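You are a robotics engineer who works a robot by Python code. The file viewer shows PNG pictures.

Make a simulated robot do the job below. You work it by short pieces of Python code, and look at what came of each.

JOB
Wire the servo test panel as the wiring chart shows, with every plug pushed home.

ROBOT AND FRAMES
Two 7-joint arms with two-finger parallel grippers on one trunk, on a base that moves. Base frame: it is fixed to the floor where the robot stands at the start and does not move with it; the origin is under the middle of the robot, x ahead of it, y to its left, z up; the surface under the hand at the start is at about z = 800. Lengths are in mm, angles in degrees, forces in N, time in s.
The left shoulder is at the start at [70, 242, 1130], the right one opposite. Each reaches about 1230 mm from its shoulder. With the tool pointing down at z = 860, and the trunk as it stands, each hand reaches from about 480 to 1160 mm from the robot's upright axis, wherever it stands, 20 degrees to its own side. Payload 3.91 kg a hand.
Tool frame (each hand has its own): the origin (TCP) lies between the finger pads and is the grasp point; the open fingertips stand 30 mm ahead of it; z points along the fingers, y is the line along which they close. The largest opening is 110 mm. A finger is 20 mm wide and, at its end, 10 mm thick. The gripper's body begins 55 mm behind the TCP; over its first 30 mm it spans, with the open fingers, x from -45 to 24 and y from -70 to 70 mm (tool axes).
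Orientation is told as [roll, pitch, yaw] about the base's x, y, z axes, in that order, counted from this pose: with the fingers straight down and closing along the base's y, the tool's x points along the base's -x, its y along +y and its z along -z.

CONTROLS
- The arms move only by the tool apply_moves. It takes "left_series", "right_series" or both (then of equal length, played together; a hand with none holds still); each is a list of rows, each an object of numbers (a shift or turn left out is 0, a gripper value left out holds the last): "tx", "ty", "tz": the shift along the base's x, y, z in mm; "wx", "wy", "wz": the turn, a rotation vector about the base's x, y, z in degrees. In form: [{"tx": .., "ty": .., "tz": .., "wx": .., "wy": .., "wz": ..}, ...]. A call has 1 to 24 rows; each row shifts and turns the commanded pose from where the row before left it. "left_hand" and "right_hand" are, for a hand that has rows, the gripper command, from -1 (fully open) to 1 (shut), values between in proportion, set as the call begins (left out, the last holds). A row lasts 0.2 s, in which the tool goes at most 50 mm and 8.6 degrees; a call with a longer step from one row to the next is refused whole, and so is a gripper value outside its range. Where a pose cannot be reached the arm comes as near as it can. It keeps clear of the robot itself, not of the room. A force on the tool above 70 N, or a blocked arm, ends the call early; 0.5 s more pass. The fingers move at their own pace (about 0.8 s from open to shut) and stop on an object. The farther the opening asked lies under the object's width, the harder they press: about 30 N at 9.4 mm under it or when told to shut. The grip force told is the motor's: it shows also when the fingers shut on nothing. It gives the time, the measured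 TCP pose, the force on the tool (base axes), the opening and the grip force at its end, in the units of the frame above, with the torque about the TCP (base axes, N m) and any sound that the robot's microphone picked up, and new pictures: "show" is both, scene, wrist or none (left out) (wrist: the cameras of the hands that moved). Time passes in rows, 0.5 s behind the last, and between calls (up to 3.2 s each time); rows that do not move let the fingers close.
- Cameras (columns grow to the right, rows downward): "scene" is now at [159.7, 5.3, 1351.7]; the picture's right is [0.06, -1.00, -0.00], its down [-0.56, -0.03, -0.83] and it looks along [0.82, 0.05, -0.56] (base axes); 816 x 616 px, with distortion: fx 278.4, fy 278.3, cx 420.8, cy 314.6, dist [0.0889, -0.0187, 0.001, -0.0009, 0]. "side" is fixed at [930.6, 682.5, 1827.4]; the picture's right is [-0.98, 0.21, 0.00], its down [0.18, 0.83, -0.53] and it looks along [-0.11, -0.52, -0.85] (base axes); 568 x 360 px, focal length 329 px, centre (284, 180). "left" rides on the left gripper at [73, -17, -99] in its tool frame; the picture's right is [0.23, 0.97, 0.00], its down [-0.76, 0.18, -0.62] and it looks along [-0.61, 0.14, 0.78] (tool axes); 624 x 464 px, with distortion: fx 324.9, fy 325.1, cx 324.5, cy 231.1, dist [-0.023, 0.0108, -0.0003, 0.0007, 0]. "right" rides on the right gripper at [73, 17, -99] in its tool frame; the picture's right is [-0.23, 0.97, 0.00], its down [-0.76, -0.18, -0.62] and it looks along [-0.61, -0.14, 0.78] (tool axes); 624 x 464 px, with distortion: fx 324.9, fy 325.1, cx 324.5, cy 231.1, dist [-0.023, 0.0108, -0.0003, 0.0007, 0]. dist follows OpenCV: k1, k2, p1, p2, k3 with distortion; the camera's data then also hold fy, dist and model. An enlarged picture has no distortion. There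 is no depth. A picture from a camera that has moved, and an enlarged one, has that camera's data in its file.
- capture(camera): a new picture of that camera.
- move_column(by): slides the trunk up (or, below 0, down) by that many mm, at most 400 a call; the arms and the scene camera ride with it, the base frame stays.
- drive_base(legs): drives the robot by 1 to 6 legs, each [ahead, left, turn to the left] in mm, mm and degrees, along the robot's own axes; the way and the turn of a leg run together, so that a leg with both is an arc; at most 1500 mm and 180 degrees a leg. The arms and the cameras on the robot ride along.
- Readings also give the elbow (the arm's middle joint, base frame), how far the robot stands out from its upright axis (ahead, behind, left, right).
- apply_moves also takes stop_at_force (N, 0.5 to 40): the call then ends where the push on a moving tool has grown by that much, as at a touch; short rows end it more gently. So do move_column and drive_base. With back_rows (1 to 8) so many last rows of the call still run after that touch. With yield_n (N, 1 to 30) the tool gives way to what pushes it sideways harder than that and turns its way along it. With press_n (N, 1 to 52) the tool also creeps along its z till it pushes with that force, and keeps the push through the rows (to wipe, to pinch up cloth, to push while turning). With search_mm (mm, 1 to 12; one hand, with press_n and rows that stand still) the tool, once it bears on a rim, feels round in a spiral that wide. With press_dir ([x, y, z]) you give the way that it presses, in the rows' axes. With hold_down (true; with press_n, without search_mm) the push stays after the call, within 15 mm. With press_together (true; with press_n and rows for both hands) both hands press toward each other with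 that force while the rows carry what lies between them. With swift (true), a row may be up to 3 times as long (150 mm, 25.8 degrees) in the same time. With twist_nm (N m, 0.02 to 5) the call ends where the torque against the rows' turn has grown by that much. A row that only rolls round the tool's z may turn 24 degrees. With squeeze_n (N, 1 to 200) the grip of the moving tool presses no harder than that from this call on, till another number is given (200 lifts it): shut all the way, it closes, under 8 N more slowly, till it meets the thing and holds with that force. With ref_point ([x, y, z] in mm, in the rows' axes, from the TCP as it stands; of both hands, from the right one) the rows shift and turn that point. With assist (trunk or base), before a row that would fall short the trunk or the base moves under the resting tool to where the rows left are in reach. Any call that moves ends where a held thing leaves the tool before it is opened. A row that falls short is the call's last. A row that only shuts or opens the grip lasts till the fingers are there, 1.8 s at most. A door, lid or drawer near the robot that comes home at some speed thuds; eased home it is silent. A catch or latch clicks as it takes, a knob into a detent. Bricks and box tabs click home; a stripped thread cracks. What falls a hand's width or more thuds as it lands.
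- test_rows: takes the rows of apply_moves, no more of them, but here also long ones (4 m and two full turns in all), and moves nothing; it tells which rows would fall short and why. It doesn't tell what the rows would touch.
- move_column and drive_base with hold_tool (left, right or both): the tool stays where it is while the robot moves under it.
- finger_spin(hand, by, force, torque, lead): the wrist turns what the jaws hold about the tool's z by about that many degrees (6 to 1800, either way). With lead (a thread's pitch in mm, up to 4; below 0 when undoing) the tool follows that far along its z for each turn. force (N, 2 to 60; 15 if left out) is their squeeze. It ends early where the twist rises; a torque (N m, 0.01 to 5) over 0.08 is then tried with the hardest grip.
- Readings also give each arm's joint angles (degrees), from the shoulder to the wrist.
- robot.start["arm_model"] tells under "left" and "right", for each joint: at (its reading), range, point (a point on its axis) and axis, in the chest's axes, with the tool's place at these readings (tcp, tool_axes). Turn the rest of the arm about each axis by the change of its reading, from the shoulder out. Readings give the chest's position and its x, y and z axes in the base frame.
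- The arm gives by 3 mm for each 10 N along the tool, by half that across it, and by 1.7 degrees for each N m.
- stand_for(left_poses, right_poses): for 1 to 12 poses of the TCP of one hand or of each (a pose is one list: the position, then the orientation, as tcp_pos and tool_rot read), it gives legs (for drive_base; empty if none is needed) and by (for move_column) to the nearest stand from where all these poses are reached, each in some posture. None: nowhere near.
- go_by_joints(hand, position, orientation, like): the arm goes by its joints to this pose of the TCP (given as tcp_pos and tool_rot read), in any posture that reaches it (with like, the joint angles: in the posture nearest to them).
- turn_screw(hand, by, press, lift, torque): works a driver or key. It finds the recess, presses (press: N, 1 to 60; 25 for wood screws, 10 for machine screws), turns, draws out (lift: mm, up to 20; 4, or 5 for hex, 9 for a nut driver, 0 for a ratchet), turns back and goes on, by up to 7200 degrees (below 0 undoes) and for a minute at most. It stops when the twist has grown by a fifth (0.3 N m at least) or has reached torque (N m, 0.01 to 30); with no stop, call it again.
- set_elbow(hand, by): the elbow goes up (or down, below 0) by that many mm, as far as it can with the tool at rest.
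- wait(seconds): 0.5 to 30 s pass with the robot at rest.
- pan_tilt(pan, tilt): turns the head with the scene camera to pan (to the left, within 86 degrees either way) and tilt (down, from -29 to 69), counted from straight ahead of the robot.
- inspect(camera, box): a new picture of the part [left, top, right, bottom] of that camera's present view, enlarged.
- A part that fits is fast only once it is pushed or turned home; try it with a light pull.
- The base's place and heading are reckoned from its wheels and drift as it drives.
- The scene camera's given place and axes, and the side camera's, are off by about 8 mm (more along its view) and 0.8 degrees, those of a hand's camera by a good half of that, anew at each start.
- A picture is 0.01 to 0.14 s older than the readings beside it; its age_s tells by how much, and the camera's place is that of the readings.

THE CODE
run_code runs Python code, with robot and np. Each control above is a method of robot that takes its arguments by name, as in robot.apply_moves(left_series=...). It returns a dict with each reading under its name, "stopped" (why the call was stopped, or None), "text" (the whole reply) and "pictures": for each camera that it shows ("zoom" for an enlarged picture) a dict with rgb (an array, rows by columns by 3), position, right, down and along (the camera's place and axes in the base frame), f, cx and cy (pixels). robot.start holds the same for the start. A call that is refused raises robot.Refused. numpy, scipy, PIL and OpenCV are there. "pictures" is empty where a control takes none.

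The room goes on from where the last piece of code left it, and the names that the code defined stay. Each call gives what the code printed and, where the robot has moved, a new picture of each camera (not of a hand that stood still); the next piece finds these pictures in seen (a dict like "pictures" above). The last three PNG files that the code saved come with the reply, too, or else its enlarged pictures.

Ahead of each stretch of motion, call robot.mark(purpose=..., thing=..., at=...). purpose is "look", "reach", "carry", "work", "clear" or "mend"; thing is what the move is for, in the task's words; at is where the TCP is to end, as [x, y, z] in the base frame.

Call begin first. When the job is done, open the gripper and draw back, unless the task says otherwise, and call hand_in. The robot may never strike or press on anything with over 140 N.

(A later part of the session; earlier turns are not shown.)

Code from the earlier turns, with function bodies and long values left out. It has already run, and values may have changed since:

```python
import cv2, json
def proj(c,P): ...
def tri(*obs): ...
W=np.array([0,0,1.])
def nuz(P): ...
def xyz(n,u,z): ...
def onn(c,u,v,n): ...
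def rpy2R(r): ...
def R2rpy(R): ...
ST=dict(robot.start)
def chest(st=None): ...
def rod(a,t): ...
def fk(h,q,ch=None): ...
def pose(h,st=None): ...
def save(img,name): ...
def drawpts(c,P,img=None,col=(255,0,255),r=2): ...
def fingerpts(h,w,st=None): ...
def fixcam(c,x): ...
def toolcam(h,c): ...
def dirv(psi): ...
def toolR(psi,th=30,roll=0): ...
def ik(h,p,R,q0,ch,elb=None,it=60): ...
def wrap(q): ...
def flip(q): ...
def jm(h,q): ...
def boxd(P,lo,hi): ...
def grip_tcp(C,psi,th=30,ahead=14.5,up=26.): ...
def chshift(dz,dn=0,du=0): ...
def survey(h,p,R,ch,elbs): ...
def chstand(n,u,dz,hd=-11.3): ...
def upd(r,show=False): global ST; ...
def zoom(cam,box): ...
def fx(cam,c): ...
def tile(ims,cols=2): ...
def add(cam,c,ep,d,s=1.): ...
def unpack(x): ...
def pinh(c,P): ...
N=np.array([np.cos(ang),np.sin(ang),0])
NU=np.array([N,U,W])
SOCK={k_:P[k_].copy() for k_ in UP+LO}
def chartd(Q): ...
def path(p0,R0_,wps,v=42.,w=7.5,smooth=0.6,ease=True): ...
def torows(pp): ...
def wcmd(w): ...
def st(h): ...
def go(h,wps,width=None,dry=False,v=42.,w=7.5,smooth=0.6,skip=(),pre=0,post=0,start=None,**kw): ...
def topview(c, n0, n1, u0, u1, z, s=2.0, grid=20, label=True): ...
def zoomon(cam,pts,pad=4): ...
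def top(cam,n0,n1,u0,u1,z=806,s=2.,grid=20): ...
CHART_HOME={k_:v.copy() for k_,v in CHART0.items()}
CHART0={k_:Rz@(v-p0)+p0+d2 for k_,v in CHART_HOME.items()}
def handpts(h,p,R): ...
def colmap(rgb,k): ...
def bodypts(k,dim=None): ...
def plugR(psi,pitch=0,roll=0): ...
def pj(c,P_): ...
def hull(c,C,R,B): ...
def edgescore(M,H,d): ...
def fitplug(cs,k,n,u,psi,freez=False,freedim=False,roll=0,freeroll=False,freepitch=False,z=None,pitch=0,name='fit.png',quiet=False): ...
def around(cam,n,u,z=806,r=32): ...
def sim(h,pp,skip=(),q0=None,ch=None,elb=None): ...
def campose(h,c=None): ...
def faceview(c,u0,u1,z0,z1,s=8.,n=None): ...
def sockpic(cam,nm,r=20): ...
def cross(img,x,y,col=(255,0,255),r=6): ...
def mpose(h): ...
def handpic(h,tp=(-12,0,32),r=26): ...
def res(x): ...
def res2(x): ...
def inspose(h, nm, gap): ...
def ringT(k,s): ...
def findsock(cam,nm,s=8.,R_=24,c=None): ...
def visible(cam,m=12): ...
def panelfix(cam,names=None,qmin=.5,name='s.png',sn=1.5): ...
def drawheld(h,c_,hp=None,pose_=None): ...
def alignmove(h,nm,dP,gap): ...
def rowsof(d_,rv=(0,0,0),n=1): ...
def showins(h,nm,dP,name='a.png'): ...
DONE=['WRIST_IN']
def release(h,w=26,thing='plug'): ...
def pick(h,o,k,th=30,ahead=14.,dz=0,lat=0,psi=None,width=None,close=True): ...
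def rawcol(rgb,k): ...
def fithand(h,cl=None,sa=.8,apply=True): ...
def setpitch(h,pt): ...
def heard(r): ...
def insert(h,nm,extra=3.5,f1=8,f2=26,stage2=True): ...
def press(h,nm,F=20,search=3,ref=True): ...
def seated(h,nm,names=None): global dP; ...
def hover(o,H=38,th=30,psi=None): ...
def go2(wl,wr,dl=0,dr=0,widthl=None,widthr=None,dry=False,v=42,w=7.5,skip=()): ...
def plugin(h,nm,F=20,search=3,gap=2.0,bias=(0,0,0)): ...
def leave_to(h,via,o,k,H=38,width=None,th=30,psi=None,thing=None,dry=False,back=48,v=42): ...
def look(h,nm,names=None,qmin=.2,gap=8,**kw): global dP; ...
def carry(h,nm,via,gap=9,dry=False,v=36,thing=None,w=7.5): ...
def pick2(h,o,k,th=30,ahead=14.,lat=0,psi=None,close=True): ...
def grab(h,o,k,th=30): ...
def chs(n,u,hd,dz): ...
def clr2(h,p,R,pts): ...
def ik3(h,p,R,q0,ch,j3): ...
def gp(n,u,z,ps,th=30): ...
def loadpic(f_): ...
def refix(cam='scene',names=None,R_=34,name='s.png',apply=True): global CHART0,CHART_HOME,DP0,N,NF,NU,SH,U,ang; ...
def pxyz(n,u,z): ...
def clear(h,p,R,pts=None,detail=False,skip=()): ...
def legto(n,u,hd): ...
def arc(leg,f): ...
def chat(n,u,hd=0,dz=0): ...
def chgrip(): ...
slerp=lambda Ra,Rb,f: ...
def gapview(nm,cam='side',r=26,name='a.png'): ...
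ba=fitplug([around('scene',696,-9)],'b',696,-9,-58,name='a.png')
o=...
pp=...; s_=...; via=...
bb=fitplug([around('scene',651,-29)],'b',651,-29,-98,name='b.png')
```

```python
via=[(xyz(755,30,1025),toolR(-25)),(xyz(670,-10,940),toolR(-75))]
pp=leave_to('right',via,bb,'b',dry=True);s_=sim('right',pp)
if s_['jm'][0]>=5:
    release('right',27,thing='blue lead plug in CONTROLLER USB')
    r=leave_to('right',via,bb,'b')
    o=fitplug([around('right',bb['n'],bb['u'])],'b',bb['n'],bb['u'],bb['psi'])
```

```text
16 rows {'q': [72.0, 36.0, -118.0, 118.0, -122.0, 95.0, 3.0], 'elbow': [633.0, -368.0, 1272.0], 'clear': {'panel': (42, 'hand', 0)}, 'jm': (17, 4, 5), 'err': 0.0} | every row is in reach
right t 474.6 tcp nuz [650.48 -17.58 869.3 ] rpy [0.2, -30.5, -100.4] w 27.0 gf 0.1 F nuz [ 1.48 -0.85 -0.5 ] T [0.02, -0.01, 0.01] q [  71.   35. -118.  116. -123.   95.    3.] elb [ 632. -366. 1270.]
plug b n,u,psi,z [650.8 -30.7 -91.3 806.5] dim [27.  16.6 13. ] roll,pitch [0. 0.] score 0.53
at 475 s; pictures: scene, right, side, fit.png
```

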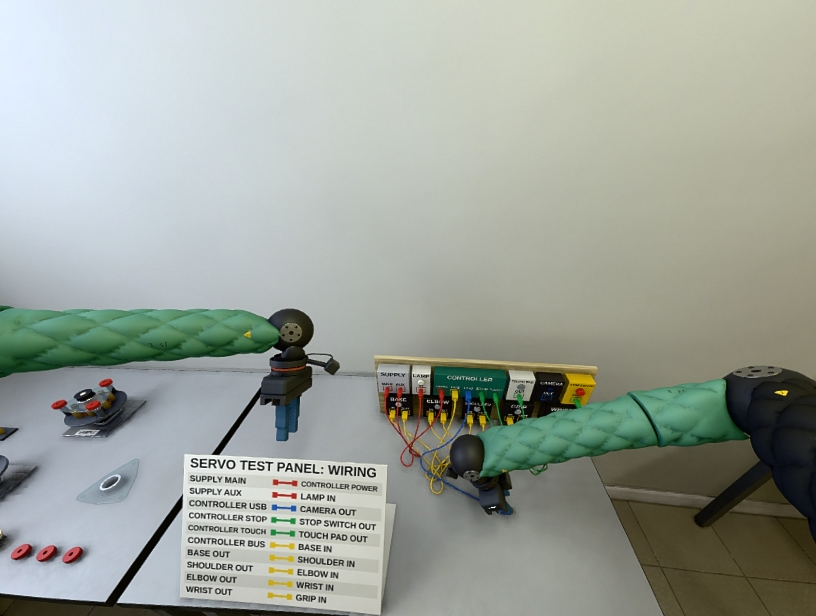

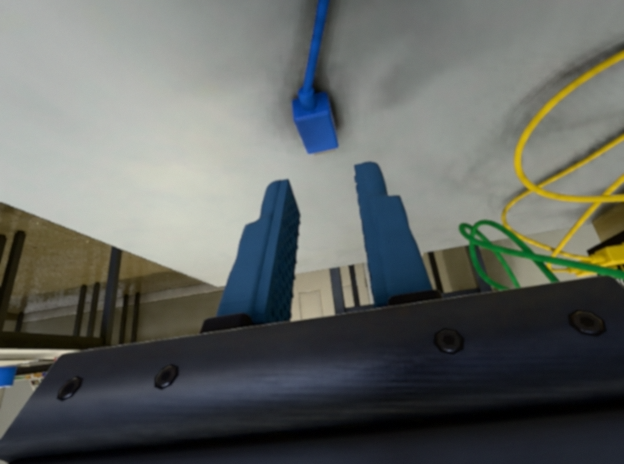

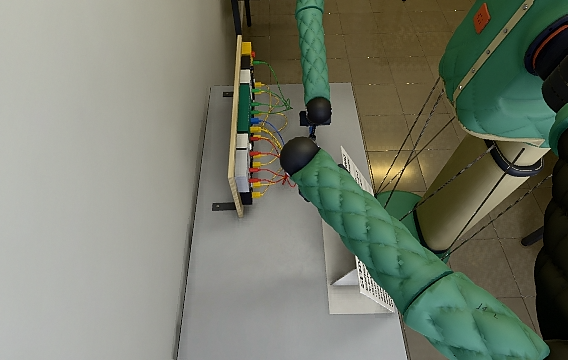

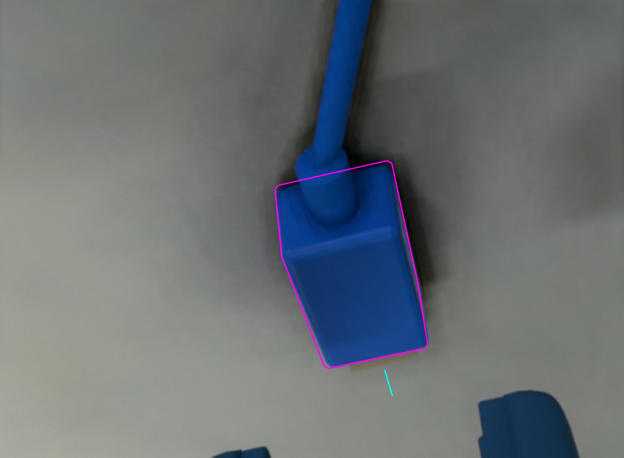

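```python
pick('right',o,'b',ahead=15.3,psi=-90.7,dz=-.5)
if 14<ST['right_width']<18:
    p,R=campose('right')
    via=[(p+W*35,R),(xyz(685,-80,950),toolR(-52)),(xyz(780,-165,997),toolR(-4))]
    pp=carry('right','CAM',via,dry=True,v=32);s_=sim('right',pp)
    if s_['jm'][0]>=5:
        r=carry('right','CAM',via,v=32);look('right','CAM')
```

```text
right t 475.6 tcp nuz [650.07 -14.19 832.5 ] rpy [-0.1, -30.2, -100.9] w 27.0 gf 0.0 F nuz [0.65 0.32 0.7 ] T [0.01, -0.01, 0.0] q [  69.   34. -118.  113. -124.   93.    3.] elb [ 634. -353. 1249.]
right t 476.2 tcp nuz [650.21 -14.37 832.4 ] rpy [-0.2, -30.2, -101.5] w 15.8 gf 30.7 F nuz [ 0.22 -0.67 -0.4 ] T [0.02, -0.01, -0.01] q [  69.   34. -118.  113. -124.   93.    3.] elb [ 630. -357. 1250.]
in hand (ahead, side, up) [ 16.76   0.   -26.35]
16 rows {'q': [103.0, 55.0, -141.0, 119.0, -143.0, 45.0, -88.0], 'elbow': [532.0, -508.0, 1484.0], 'clear': {'panel': (40, 'hand', 15)}, 'jm': (6, 3, 13), 'err': 0.0} | every row is in reach
right t 479.9 tcp nuz [ 832.88 -173.12  993.8 ] rpy [0.2, -29.8, -10.1] w 15.8 gf 29.4 F nuz [0.1  0.02 0.1 ] T [-0.01, -0.01, 0.0] q [  88.   61. -121.  118. -142.   52.  -99.] elb [ 494. -538. 1407.]
reading offset [-0.33 -0.92 -0.24]
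held fit ahead,side,up,pitch [ 17.09   0.27 -25.57  -2.33] score 0.29 (at grip [ 16.76   0.   -26.35] )
   CAM q 0.27 [-0.3   1.52]
   GRIP_OUT q 0.78 [-0.5   1.68]
panel shift [-0.15 -0.32  1.59]
align by [ 6.23  1.29 -0.42] [-0.06 -2.53 -0.21]
at 480 s; pictures: scene, right, side, s.png, a.png
```

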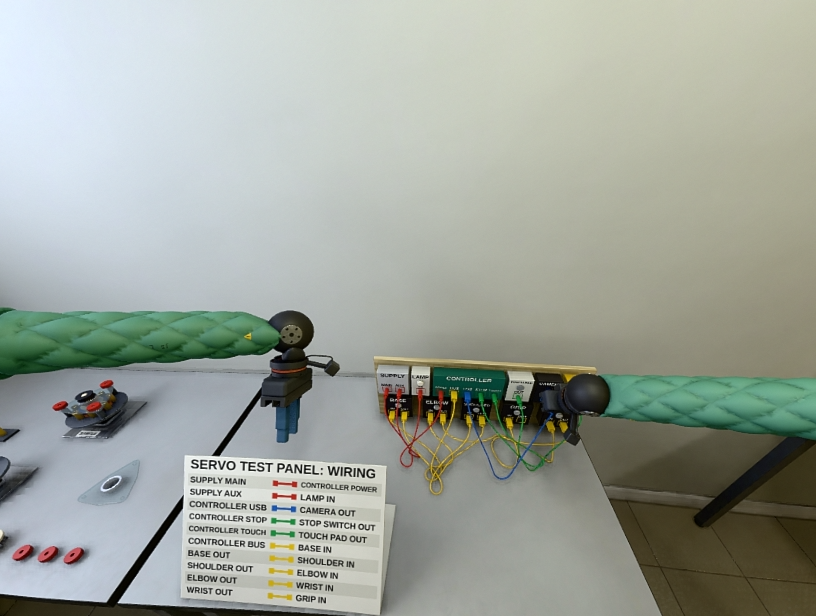

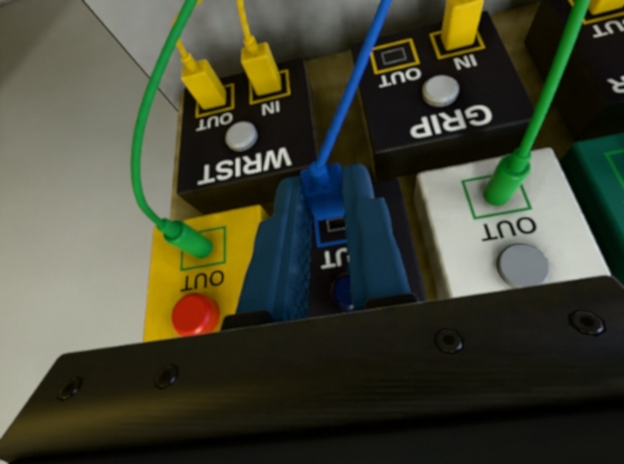

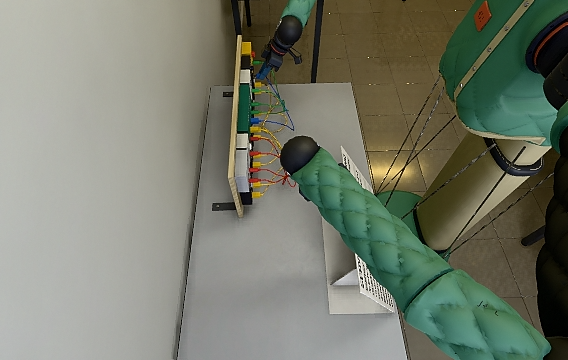

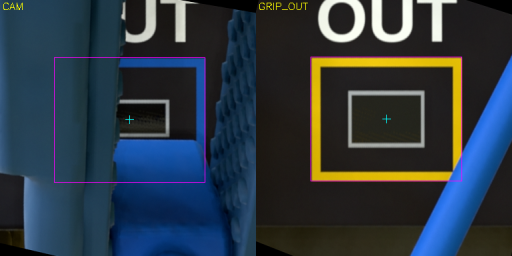

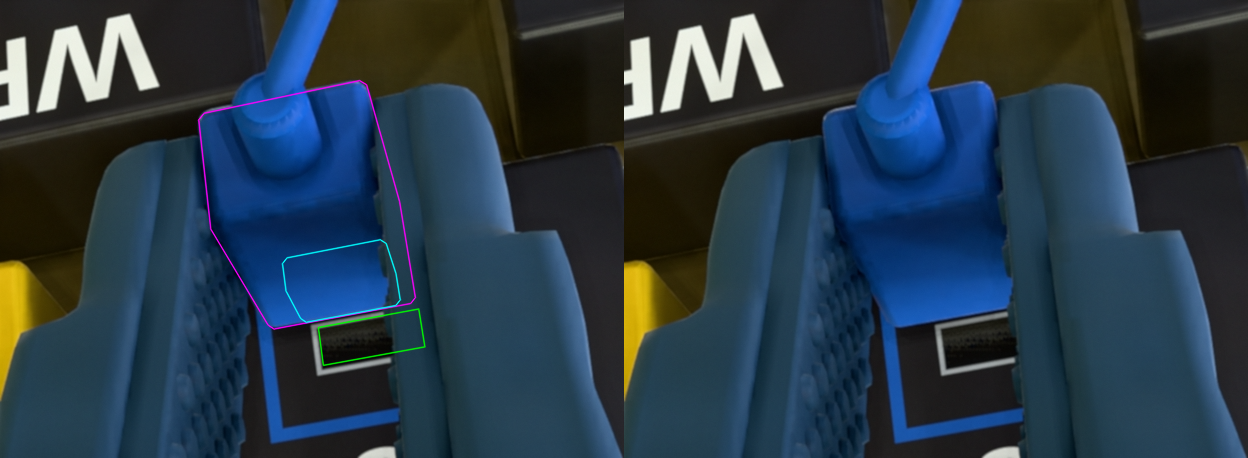

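```python
setpitch('right',-1.0)
r=plugin('right','CAM',gap=2.5,bias=(0,.1,.6))
c_=gapview('CAM',r=60,name='c.png');print(DONE,len(DONE))
print({k:nuz(v).round() for k,v in CHART0.items()});print({k:nuz(v).round() for k,v in CHART_HOME.items()})
save(top('scene',560,900,80,420,z=803,s=2.6,grid=20),'a.png')
save(zoomon('side',[xyz(a_,b_,z_) for a_ in(640,890) for b_ in(120,360) for z_ in(800,960)],0)['rgb'],'b.png')
```

```text
align by [6.31 1.39 0.91] [-0.06 -1.2  -0.21]
STOPPED stopped in row 3 (right hand): it sank and bears again, or is held from two sides; the commanded pose is now the measured one
right t 485.5 tcp nuz [ 850.06 -170.92  995.4 ] rpy [0.1, -29.5, -10.3] w 15.8 gf 30.2 F nuz [-6.11 -1.62  2.7 ] T [-0.03, 0.09, -0.01] q [  88.   60. -121.  116. -140.   51. -101.] elb [ 501. -534. 1409.]
heard snap went [ 7.21 -0.52  0.9 ] dt 4.1
body front rel. socket [-1.94  1.77  0.01]
['WRIST_IN', 'ELBOW_OUT', 'WRIST_OUT', 'GRIP_IN', 'SH_OUT', 'ELBOW_IN', 'BASE_OUT', 'SH_IN', 'BASE_IN', 'BUS', 'TOUCH', 'PAD', 'MAIN', 'POWER', 'STOP', 'SW', 'AUX', 'LAMP', 'USB', 'CAM'] 20
{'cTL': array([ 611.,  670., 1062.]), 'cTR': array([ 604.,  252., 1062.]), 'cBL': array([462., 672., 803.]), 'cBR': array([455., 254., 803.])}
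{'cTL': array([ 726.,  651., 1062.]), 'cTR': array([ 739.,  233., 1062.]), 'cBL': array([577., 646., 803.]), 'cBR': array([589., 227., 803.])}
at 486 s; pictures: scene, right, side, c.png, a.png, b.png
```

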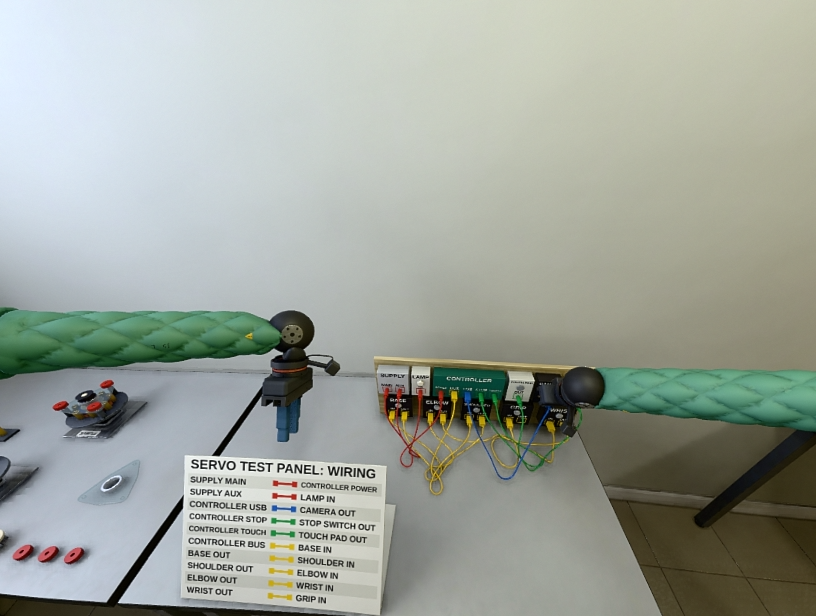

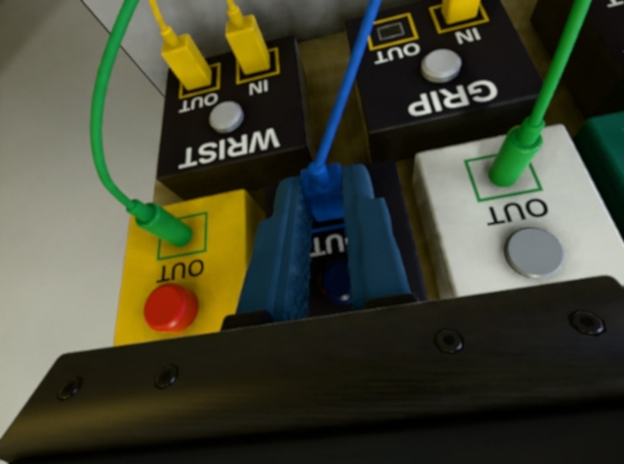

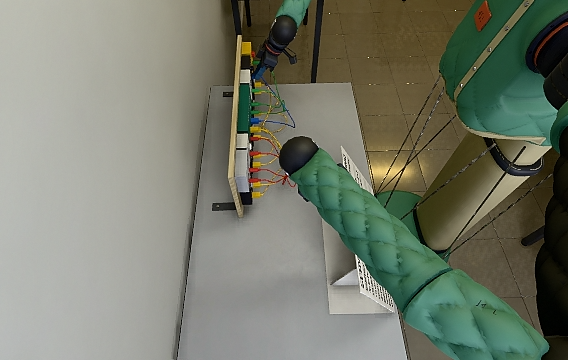

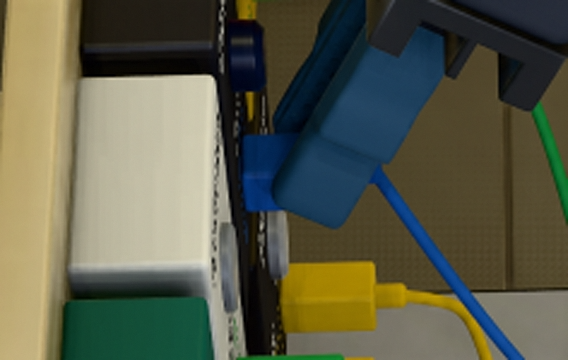

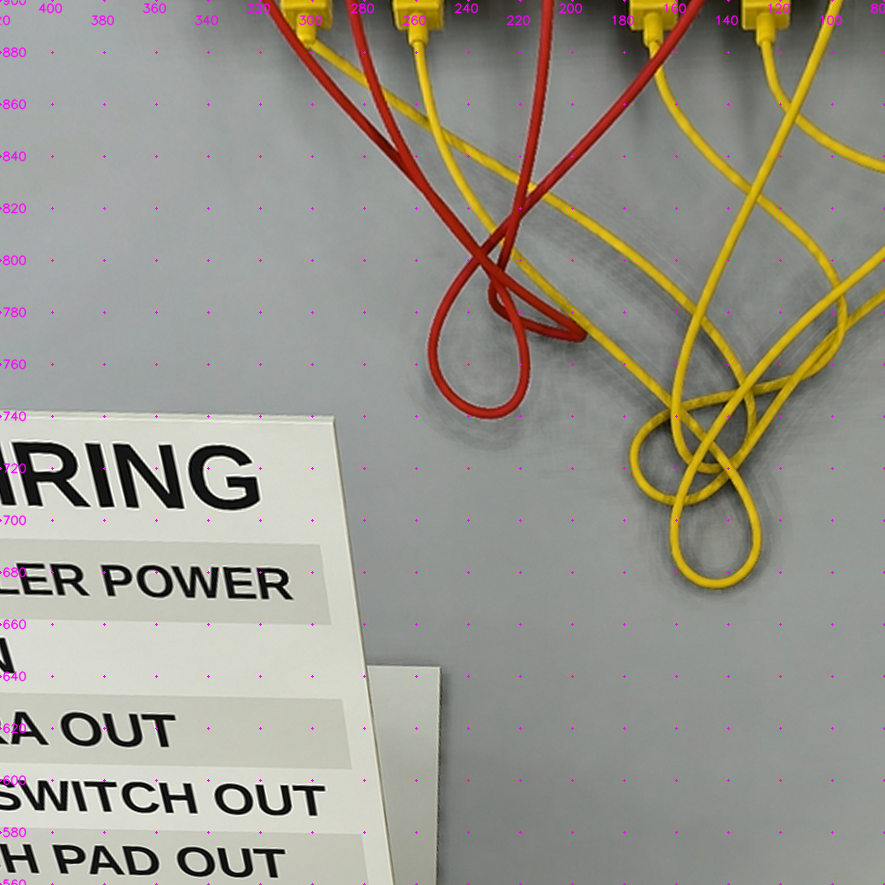

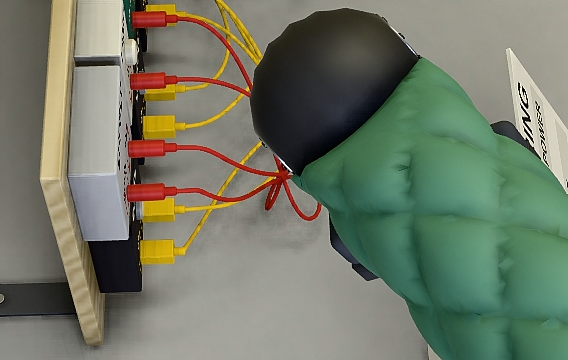

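```python
def mosaic(names,cam='side',cols=5):
    ims=[]
    for nm in names:
        s_=SOCK[nm];c_=zoomon(cam,[s_+xyz(a_,b_,0) for a_ in(-75,45) for b_ in(-50,50)],0)
        uv=pj(c_,np.array([s_,s_-N*27.2]));sc=np.linalg.norm(uv[1]-uv[0])/27.2;k_=5.5/sc
        M_=np.array([[k_,0,70-k_*uv[0,0]],[0,k_,85-k_*uv[0,1]]]);im=cv2.warpAffine(c_['rgb'],M_,(300,170),flags=cv2.INTER_CUBIC)
        for q_ in uv@M_[:,:2].T+M_[:,2]:
            cv2.line(im,(int(q_[0]),0),(int(q_[0]),22),(255,0,255),1);cv2.line(im,(int(q_[0]),148),(int(q_[0]),170),(255,0,255),1)
        cv2.putText(im,nm,(130,16),0,.5,(255,255,255),1,cv2.LINE_AA);ims.append(im)
    while len(ims)%cols: ims.append(ims[0]*0)
    return np.vstack([np.hstack(ims[i:i+cols]) for i in range(0,len(ims),cols)])
save(mosaic([k for k in SOCK if k!='GRIP_OUT']),'a.png')
cA=zoomon('scene',[xyz(a_,b_,z_) for a_ in(720,800) for b_ in(180,280) for z_ in(800,850)],0);cB=zoomon('side',[xyz(a_,b_,z_) for a_ in(720,800) for b_ in(180,280) for z_ in(800,850)],0)
save(cA['rgb'],'b.png');save(cB['rgb'],'c.png')
```

```text
at 486 s; pictures: a.png, b.png, c.png
```

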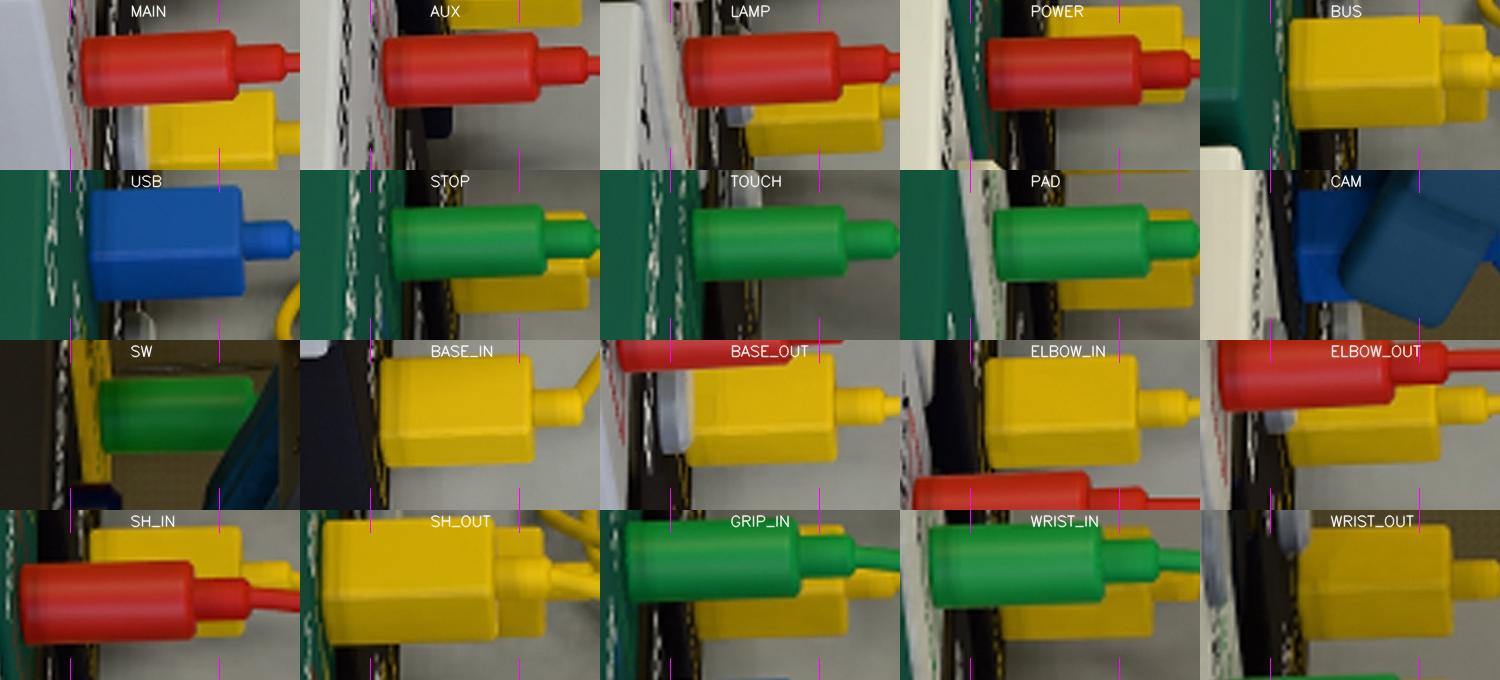

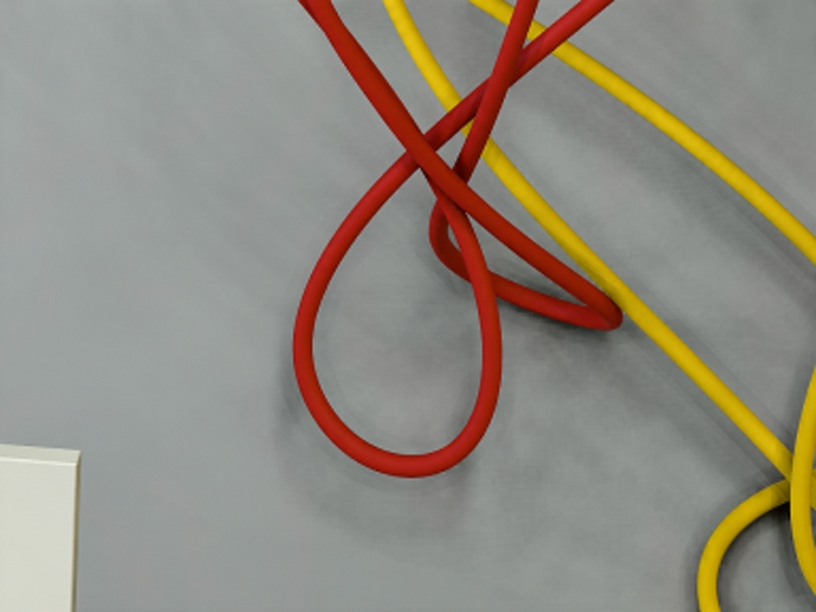

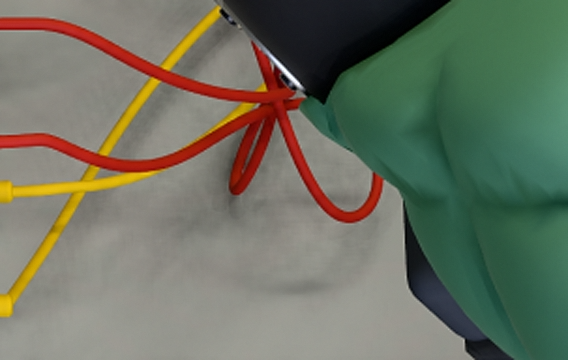

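```python
def best(cA,uv,cB,A):
    A=np.array(A,float);t=np.linspace(0,len(A)-1,200);A=np.c_[np.interp(t,range(len(A)),A[:,0]),np.interp(t,range(len(A)),A[:,1])]
    rs=[tri((cA,*uv),(cB,*a_)) for a_ in A];i_=int(np.argmin([r_[1].sum() for r_ in rs]));return nuz(rs[i_][0]).round(),rs[i_][1].round(1),A[i_].round()
L1=[(283,105),(298,160),(320,200),(348,217),(372,205),(379,178)];L2=[(262,110),(240,160),(234,188),(250,175),(272,120)]
for uv in ((330,255),(303,345),(325,420),(410,466)): print(best(cA,uv,cB,L1))
for uv in ((438,235),(465,272)): print(best(cA,uv,cB,L2))
cc=zoomon('scene',[CHART0[k] for k in CHART0],12);im=cc['rgb'].copy()
cv2.polylines(im,[pj(cc,np.array([CHART0[k] for k in('cTL','cTR','cBR','cBL')])).astype(np.int32)],True,(255,0,255),1,cv2.LINE_AA);save(im,'a.png')
pgc,Rgc=chgrip();print(nuz(pgc),nuz(campose('left')[0]),nuz(Rgc.T@(campose('left')[0]-pgc)@np.eye(3)@NU))
cl=fx('left',robot.capture(camera='left')['pictures']['left']);im=cl['rgb'].copy()
e=np.array([CHART0['cTR']+(CHART0['cTL']-CHART0['cTR'])*t for t in np.linspace(.42,1,20)]);cv2.polylines(im,[proj(cl,e).astype(np.int32)],False,(255,0,255),1,cv2.LINE_AA);save(im,'b.png')
```

```text
(array([752., 245., 851.]), array([0., 0.]), array([308., 177.]))
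(array([743., 250., 837.]), array([0., 0.]), array([337., 210.]))
(array([734., 245., 830.]), array([0., 0.]), array([366., 208.]))
(array([740., 231., 804.]), array([0., 0.]), array([342., 213.]))
(array([775., 229., 821.]), array([0., 0.]), array([235., 185.]))
(array([770., 223., 818.]), array([0., 0.]), array([250., 175.]))
[ 600.18  460.96 1048.78] [ 649.65  463.39 1129.97] [ -3.32  -2.2  -95.02]
at 486 s; pictures: a.png, b.png
```

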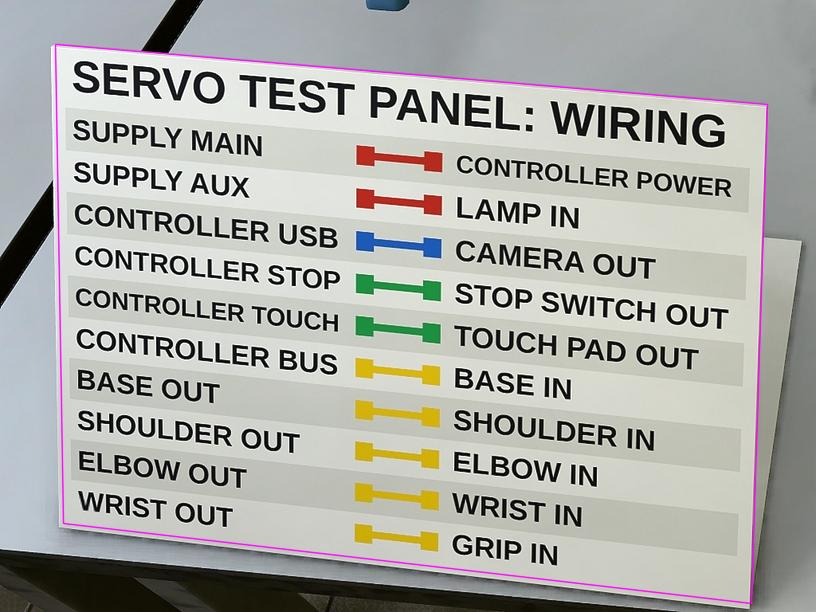

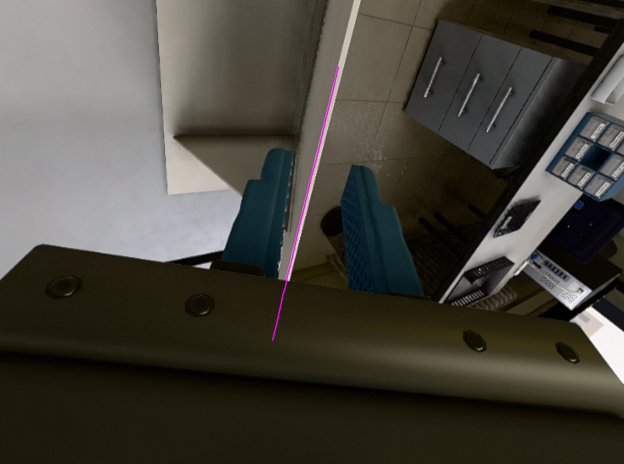

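```python
p,R=campose('right');pl,Rl=campose('left')
wr=[(p-50*R[:,2],R),(xyz(740,-230,1090),toolR(-8)),(xyz(620,-330,1130),toolR(-20))]
wl=[(pgc-55*Rgc[:,2],Rgc),(pgc,Rgc)]
print(sim('right',path(p,R,wr)),sim('left',path(pl,Rl,wl),skip=('chart',)))
release('right',34,thing='blue lead plug in CAMERA OUT')
a_=torows(path(*campose('left'),wl,20,7));b_=torows(path(*campose('right'),wr,40,7.5));n_=max(len(a_),len(b_));a_=[{}]*(n_-len(a_))+a_;b_+=[{}]*(n_-len(b_))
robot.mark(purpose='reach',thing='wiring chart',at=pgc.tolist())
r=upd(robot.apply_moves(left_series=a_,right_series=b_,left_hand=wcmd(32)));st('left');st('right')
```

```text
{'q': [99.0, 99.0, -119.0, 143.0, -137.0, 68.0, -106.0], 'elbow': [151.0, -620.0, 1410.0], 'clear': {'panel': (40, 'hand', 0)}, 'jm': (1, 4, 9), 'err': 0.0} {'q': [85.0, 64.0, -112.0, 127.0, -81.0, 84.0, -30.0], 'elbow': [470.0, 874.0, 1400.0], 'clear': {}, 'jm': (17, 4, 2), 'err': 0.0}
left t 489.8 tcp nuz [ 600.59  460.8  1051.5 ] rpy [30.0, 0.0, 78.8] w 32.3 gf 0.0 F nuz [ 0.46 -0.32 -0.4 ] T [0.0, 0.03, 0.0] q [  86.   64. -112.  127.  -81.   84.  -30.] elb [ 474.  873. 1392.]
right t 489.8 tcp nuz [ 622.37 -329.3  1130.2 ] rpy [0.3, -30.4, -30.7] w 34.0 gf 0.1 F nuz [-0.16 -0.23 -0.2 ] T [-0.01, 0.0, 0.01] q [  96.   98. -116.  142. -137.   68. -105.] elb [ 162. -621. 1406.]
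at 490 s; pictures: scene, right, left, side
```

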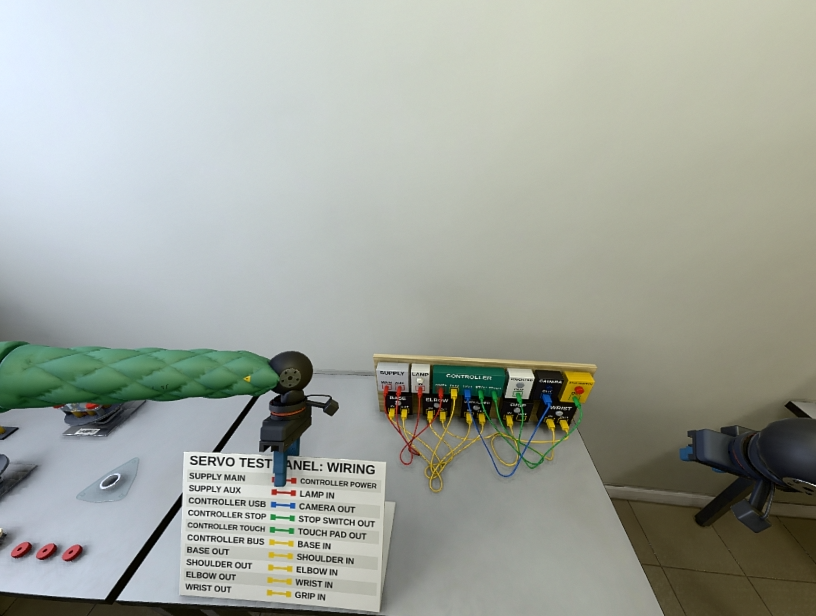

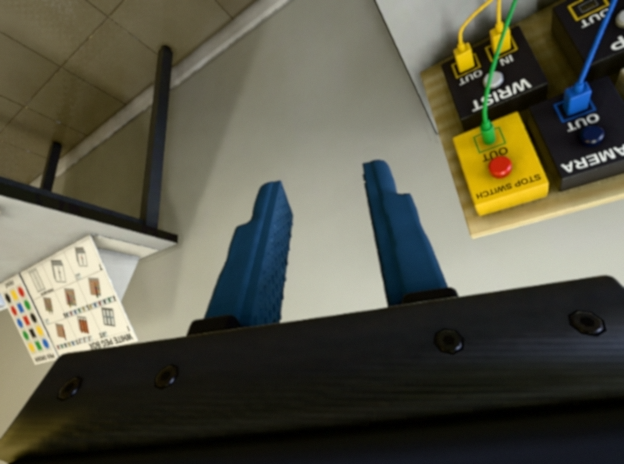

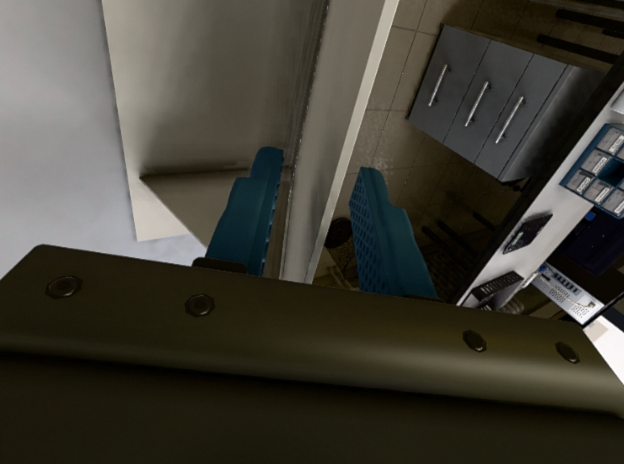

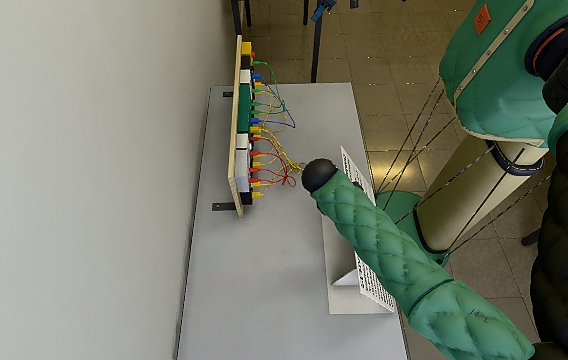

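```python
r=upd(robot.apply_moves(left_series=[{}],left_hand=1.0));st('left')
p,R=mpose('left')
ey=lambda D_:np.arctan2(*(D_['cTL']-D_['cTR'])[1::-1]);Rz=rod(W,ey(CHART_HOME)-ey(CHART0))
c0=(CHART0['cTL']+CHART0['cTR'])/2;c1=(CHART_HOME['cTL']+CHART_HOME['cTR'])/2
pt=Rz@(p-c0)+c1+xyz(-3,4,0);Rt=Rz@R;print(nuz(pt),R2rpy(Rt))
wp=[(p+W*3.5,R),(pt+W*3.5,Rt)]
pp=go('left',wp,dry=True,v=20,skip=('chart',),start=(p,R))
if 1<ST['left_width']<8:
    robot.mark(purpose='carry',thing='wiring chart back to its place',at=pt.tolist())
    r=go('left',wp+[(pt+W*.3,Rt)],v=16,smooth=.25,start=(p,R))
```

```text
left t 491.2 tcp nuz [ 601.14  460.6  1051.7 ] rpy [30.2, 0.1, 78.8] w 2.9 gf 30.1 F nuz [-2.35  1.2   3.4 ] T [-0.05, 0.03, -0.06] q [  86.   64. -112.  127.  -80.   85.  -31.] elb [ 474.  873. 1392.]
[ 721.96  445.22 1051.18] [30.19  0.17 81.55]
8 rows {'q': [87.0, 56.0, -109.0, 112.0, -74.0, 87.0, -35.0], 'elbow': [531.0, 829.0, 1399.0], 'clear': {}, 'jm': (17, 4, 0), 'err': 0.0} | every row is in reach
left t 493.5 tcp nuz [ 722.71  445.35 1051.5 ] rpy [30.0, 0.2, 81.4] w 2.9 gf 29.9 F nuz [0.  0.  1.9] T [-0.16, -0.15, 0.02] q [  86.   56. -109.  112.  -75.   87.  -35.] elb [ 535.  832. 1396.]
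at 493 s; pictures: scene, left, side
```

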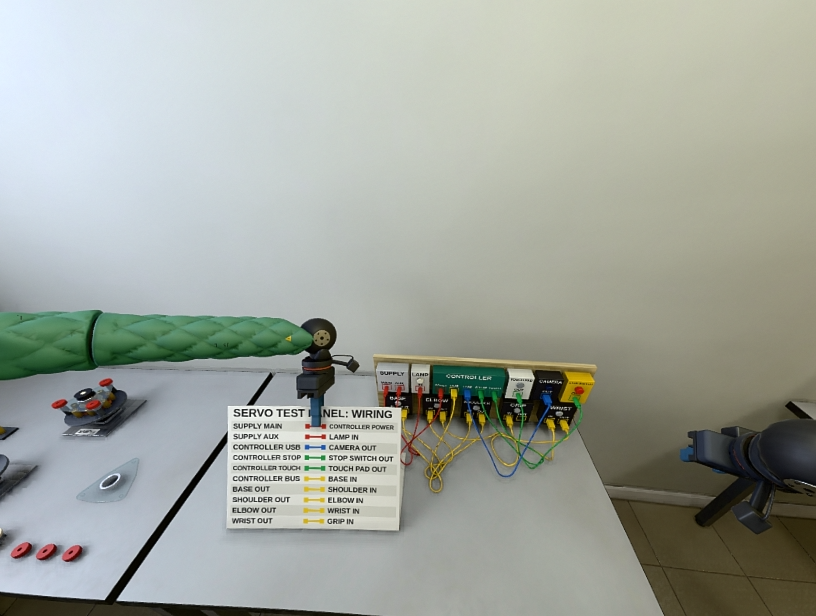

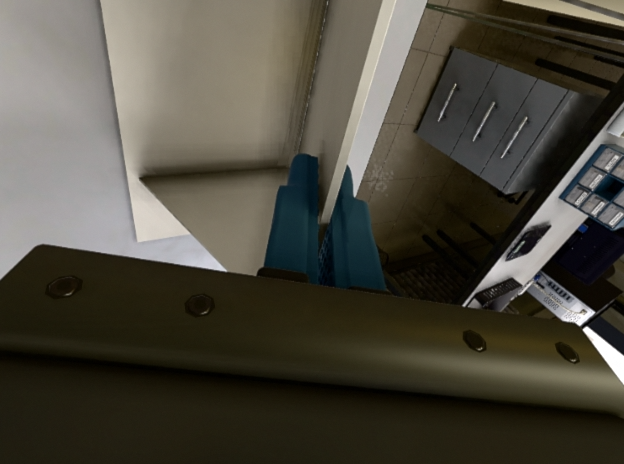

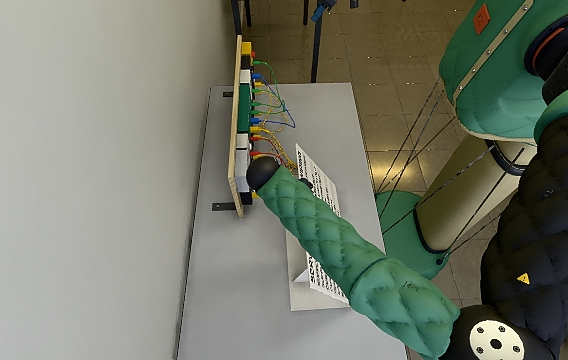

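```python
p,R=campose('left');pe=xyz(720,640,1230)
wp=[(p-80*R[:,2],R),(pe,R)]
pp=path(p,R,wp,36,7.5);print(sim('left',pp,skip=('chart',)),robot.test_rows(left_series=torows(pp))['text'])
robot.mark(purpose='clear',thing='wiring chart',at=pe.tolist())
r=upd(robot.apply_moves(left_series=[{}],left_hand=wcmd(50)))
rows=torows(pp)
r=upd(robot.apply_moves(left_series=rows,right_series=[{}]*len(rows),left_hand=-1.0,right_hand=-1.0));st('left');st('right')
s0=robot.start['pictures']['side']['rgb'];s1=robot.capture(camera='side')['pictures']['side']['rgb']
save(np.hstack([cv2.resize(s_[20:340,170:420],None,fx=2.5,fy=2.5,interpolation=cv2.INTER_CUBIC) for s_ in(s0,s1)]),'a.png')
save(mosaic([k for k in SOCK if k!='GRIP_OUT']),'b.png')
save(zoomon('scene',[xyz(a_,b_,z_) for a_ in(680,900) for b_ in(-300,350) for z_ in(800,1060)],0)['rgb'],'c.png')
```

```text
{'q': [100.0, 74.0, -104.0, 111.0, -70.0, 108.0, -50.0], 'elbow': [384.0, 911.0, 1452.0], 'clear': {}, 'jm': (7, 6, 9), 'err': 0.0} every row is in reach
left t 497.8 tcp nuz [ 719.2   638.93 1232.7 ] rpy [30.2, 0.1, 81.5] w 109.7 gf 0.1 F nuz [-0.63  0.09  0.3 ] T [-0.02, -0.02, 0.0] q [  99.   74. -104.  111.  -70.  108.  -49.] elb [ 388.  915. 1449.]
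right t 497.8 tcp nuz [ 622.92 -329.5  1130.5 ] rpy [0.2, -30.2, -30.6] w 109.6 gf 0.0 F nuz [-0.5   0.52 -0.1 ] T [0.01, 0.02, 0.01] q [  95.   98. -115.  142. -136.   68. -105.] elb [ 159. -621. 1407.]
at 498 s; pictures: scene, right, left, side, a.png, b.png, c.png
```

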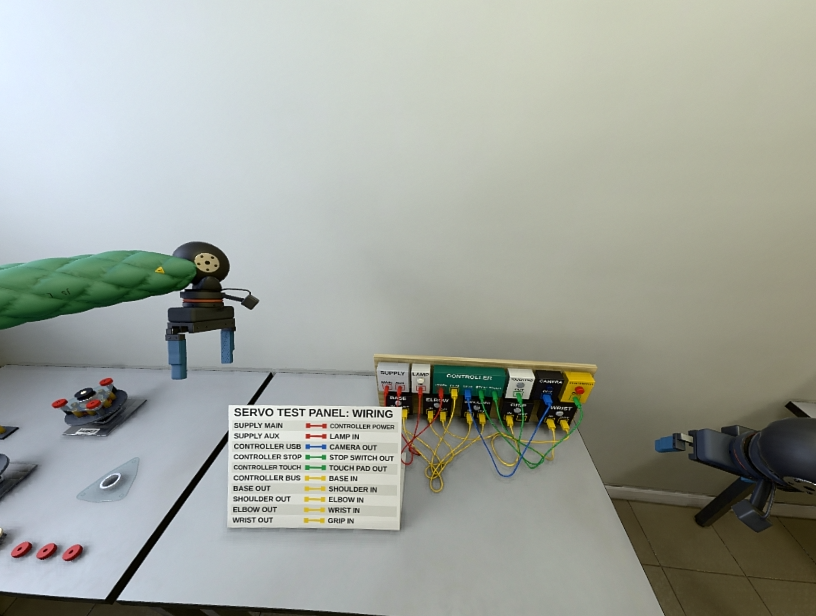

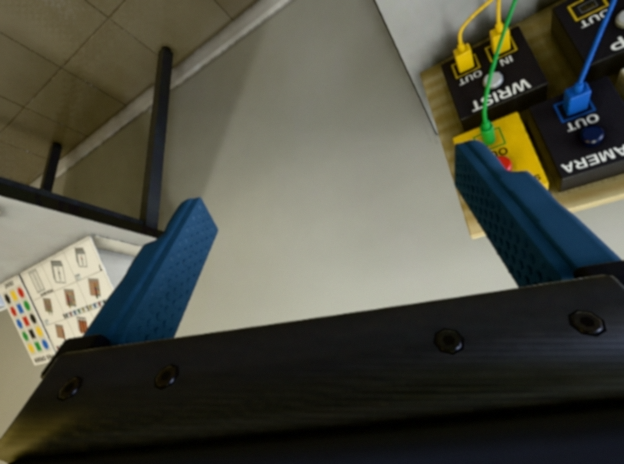

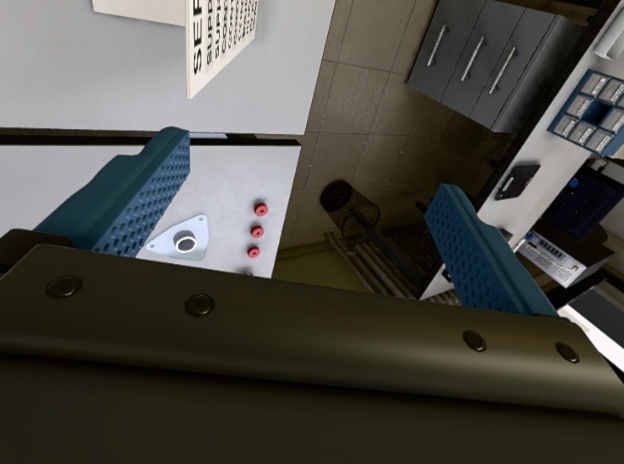

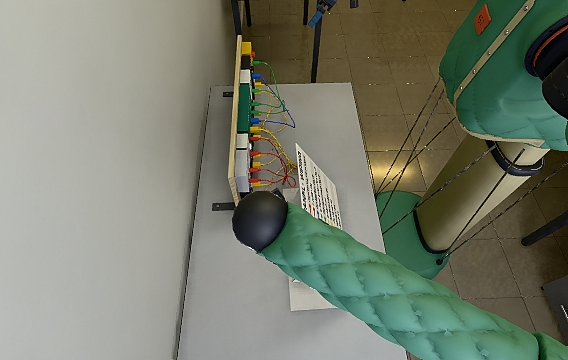

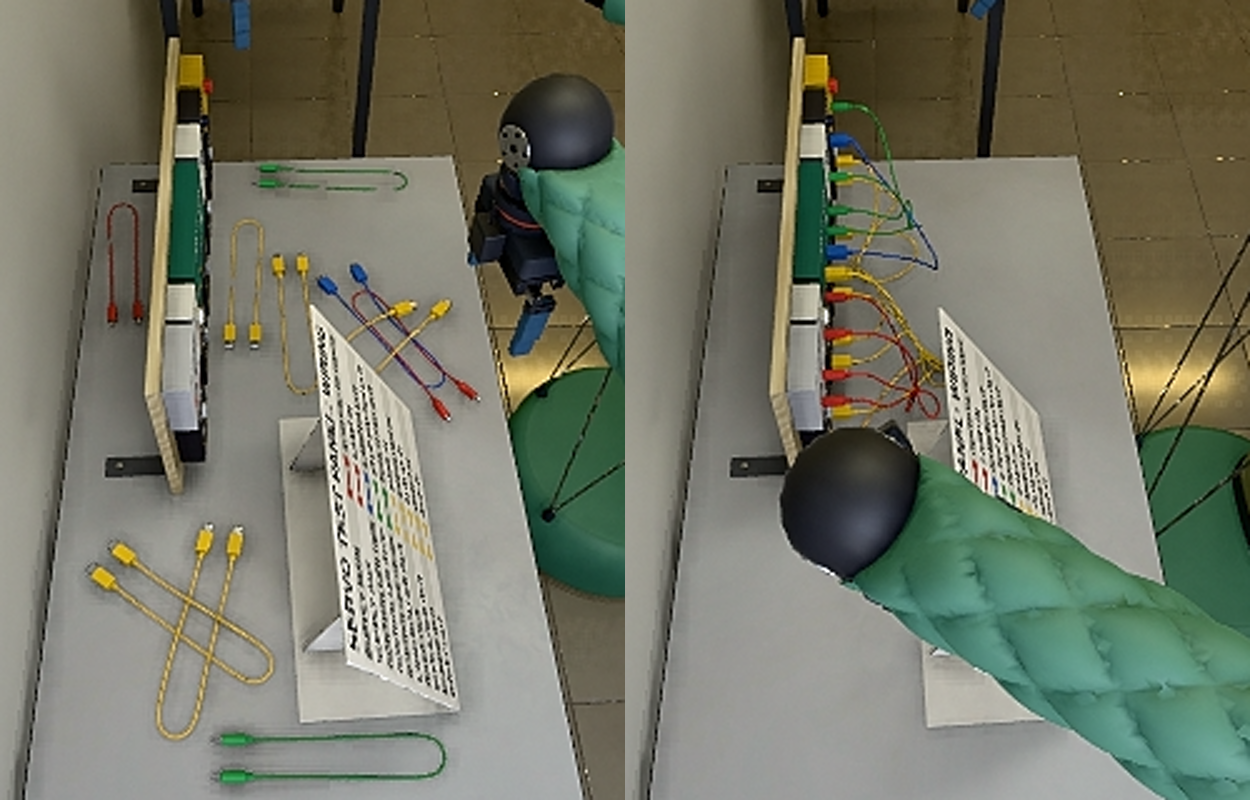

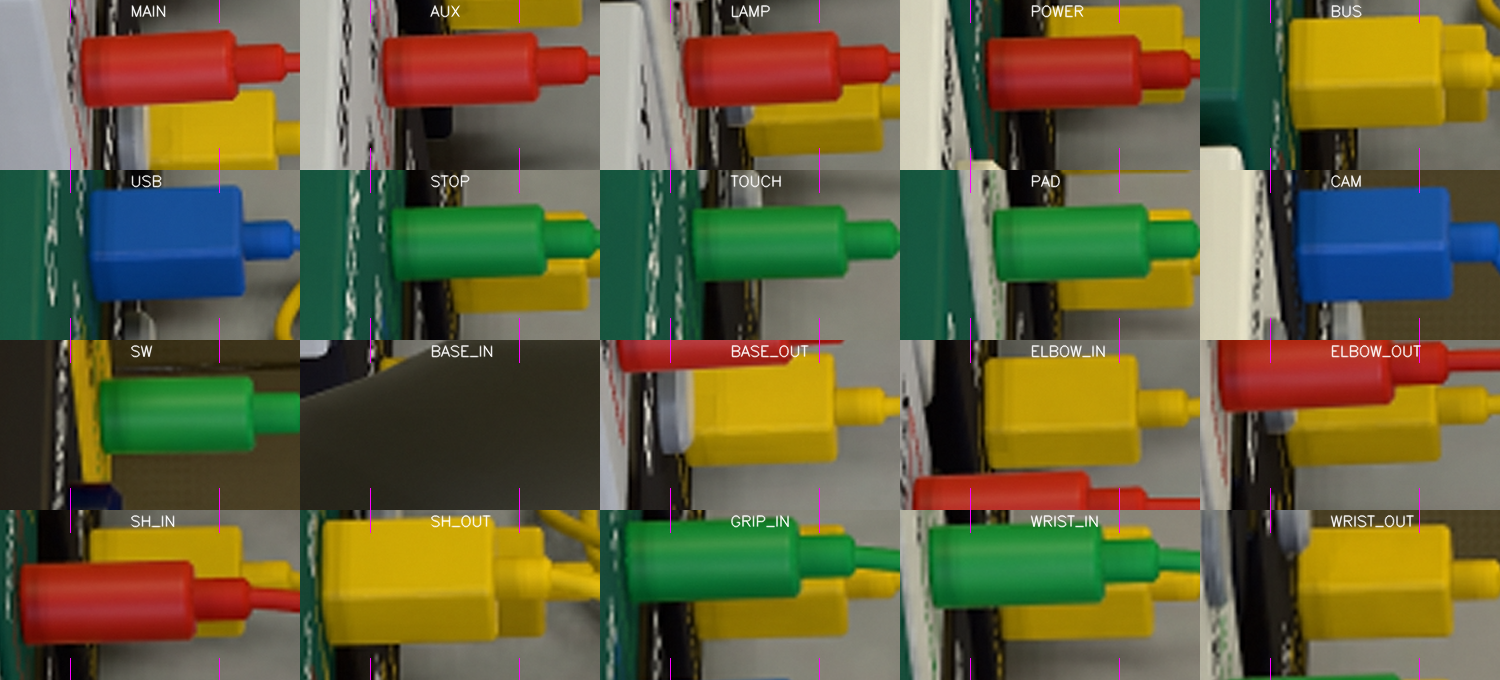

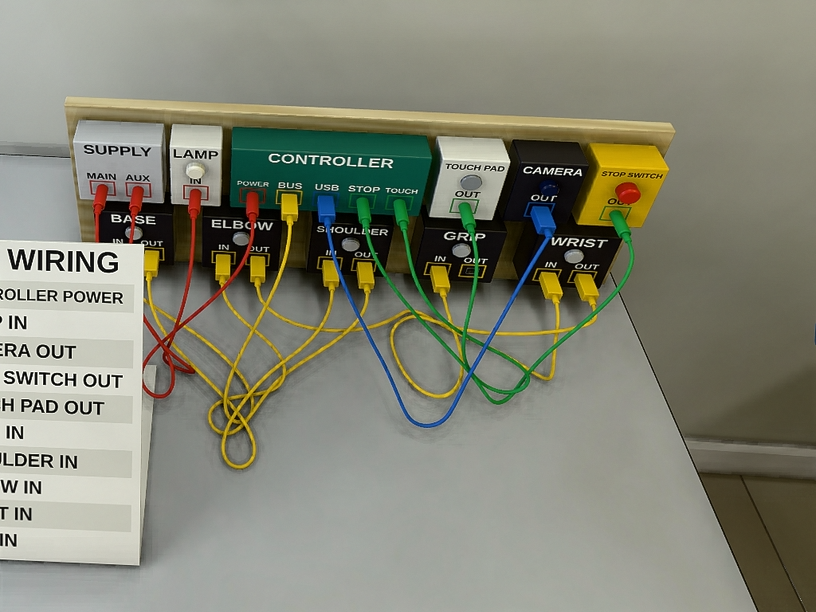

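Request:
hand_in()

```text
Handed in.
```

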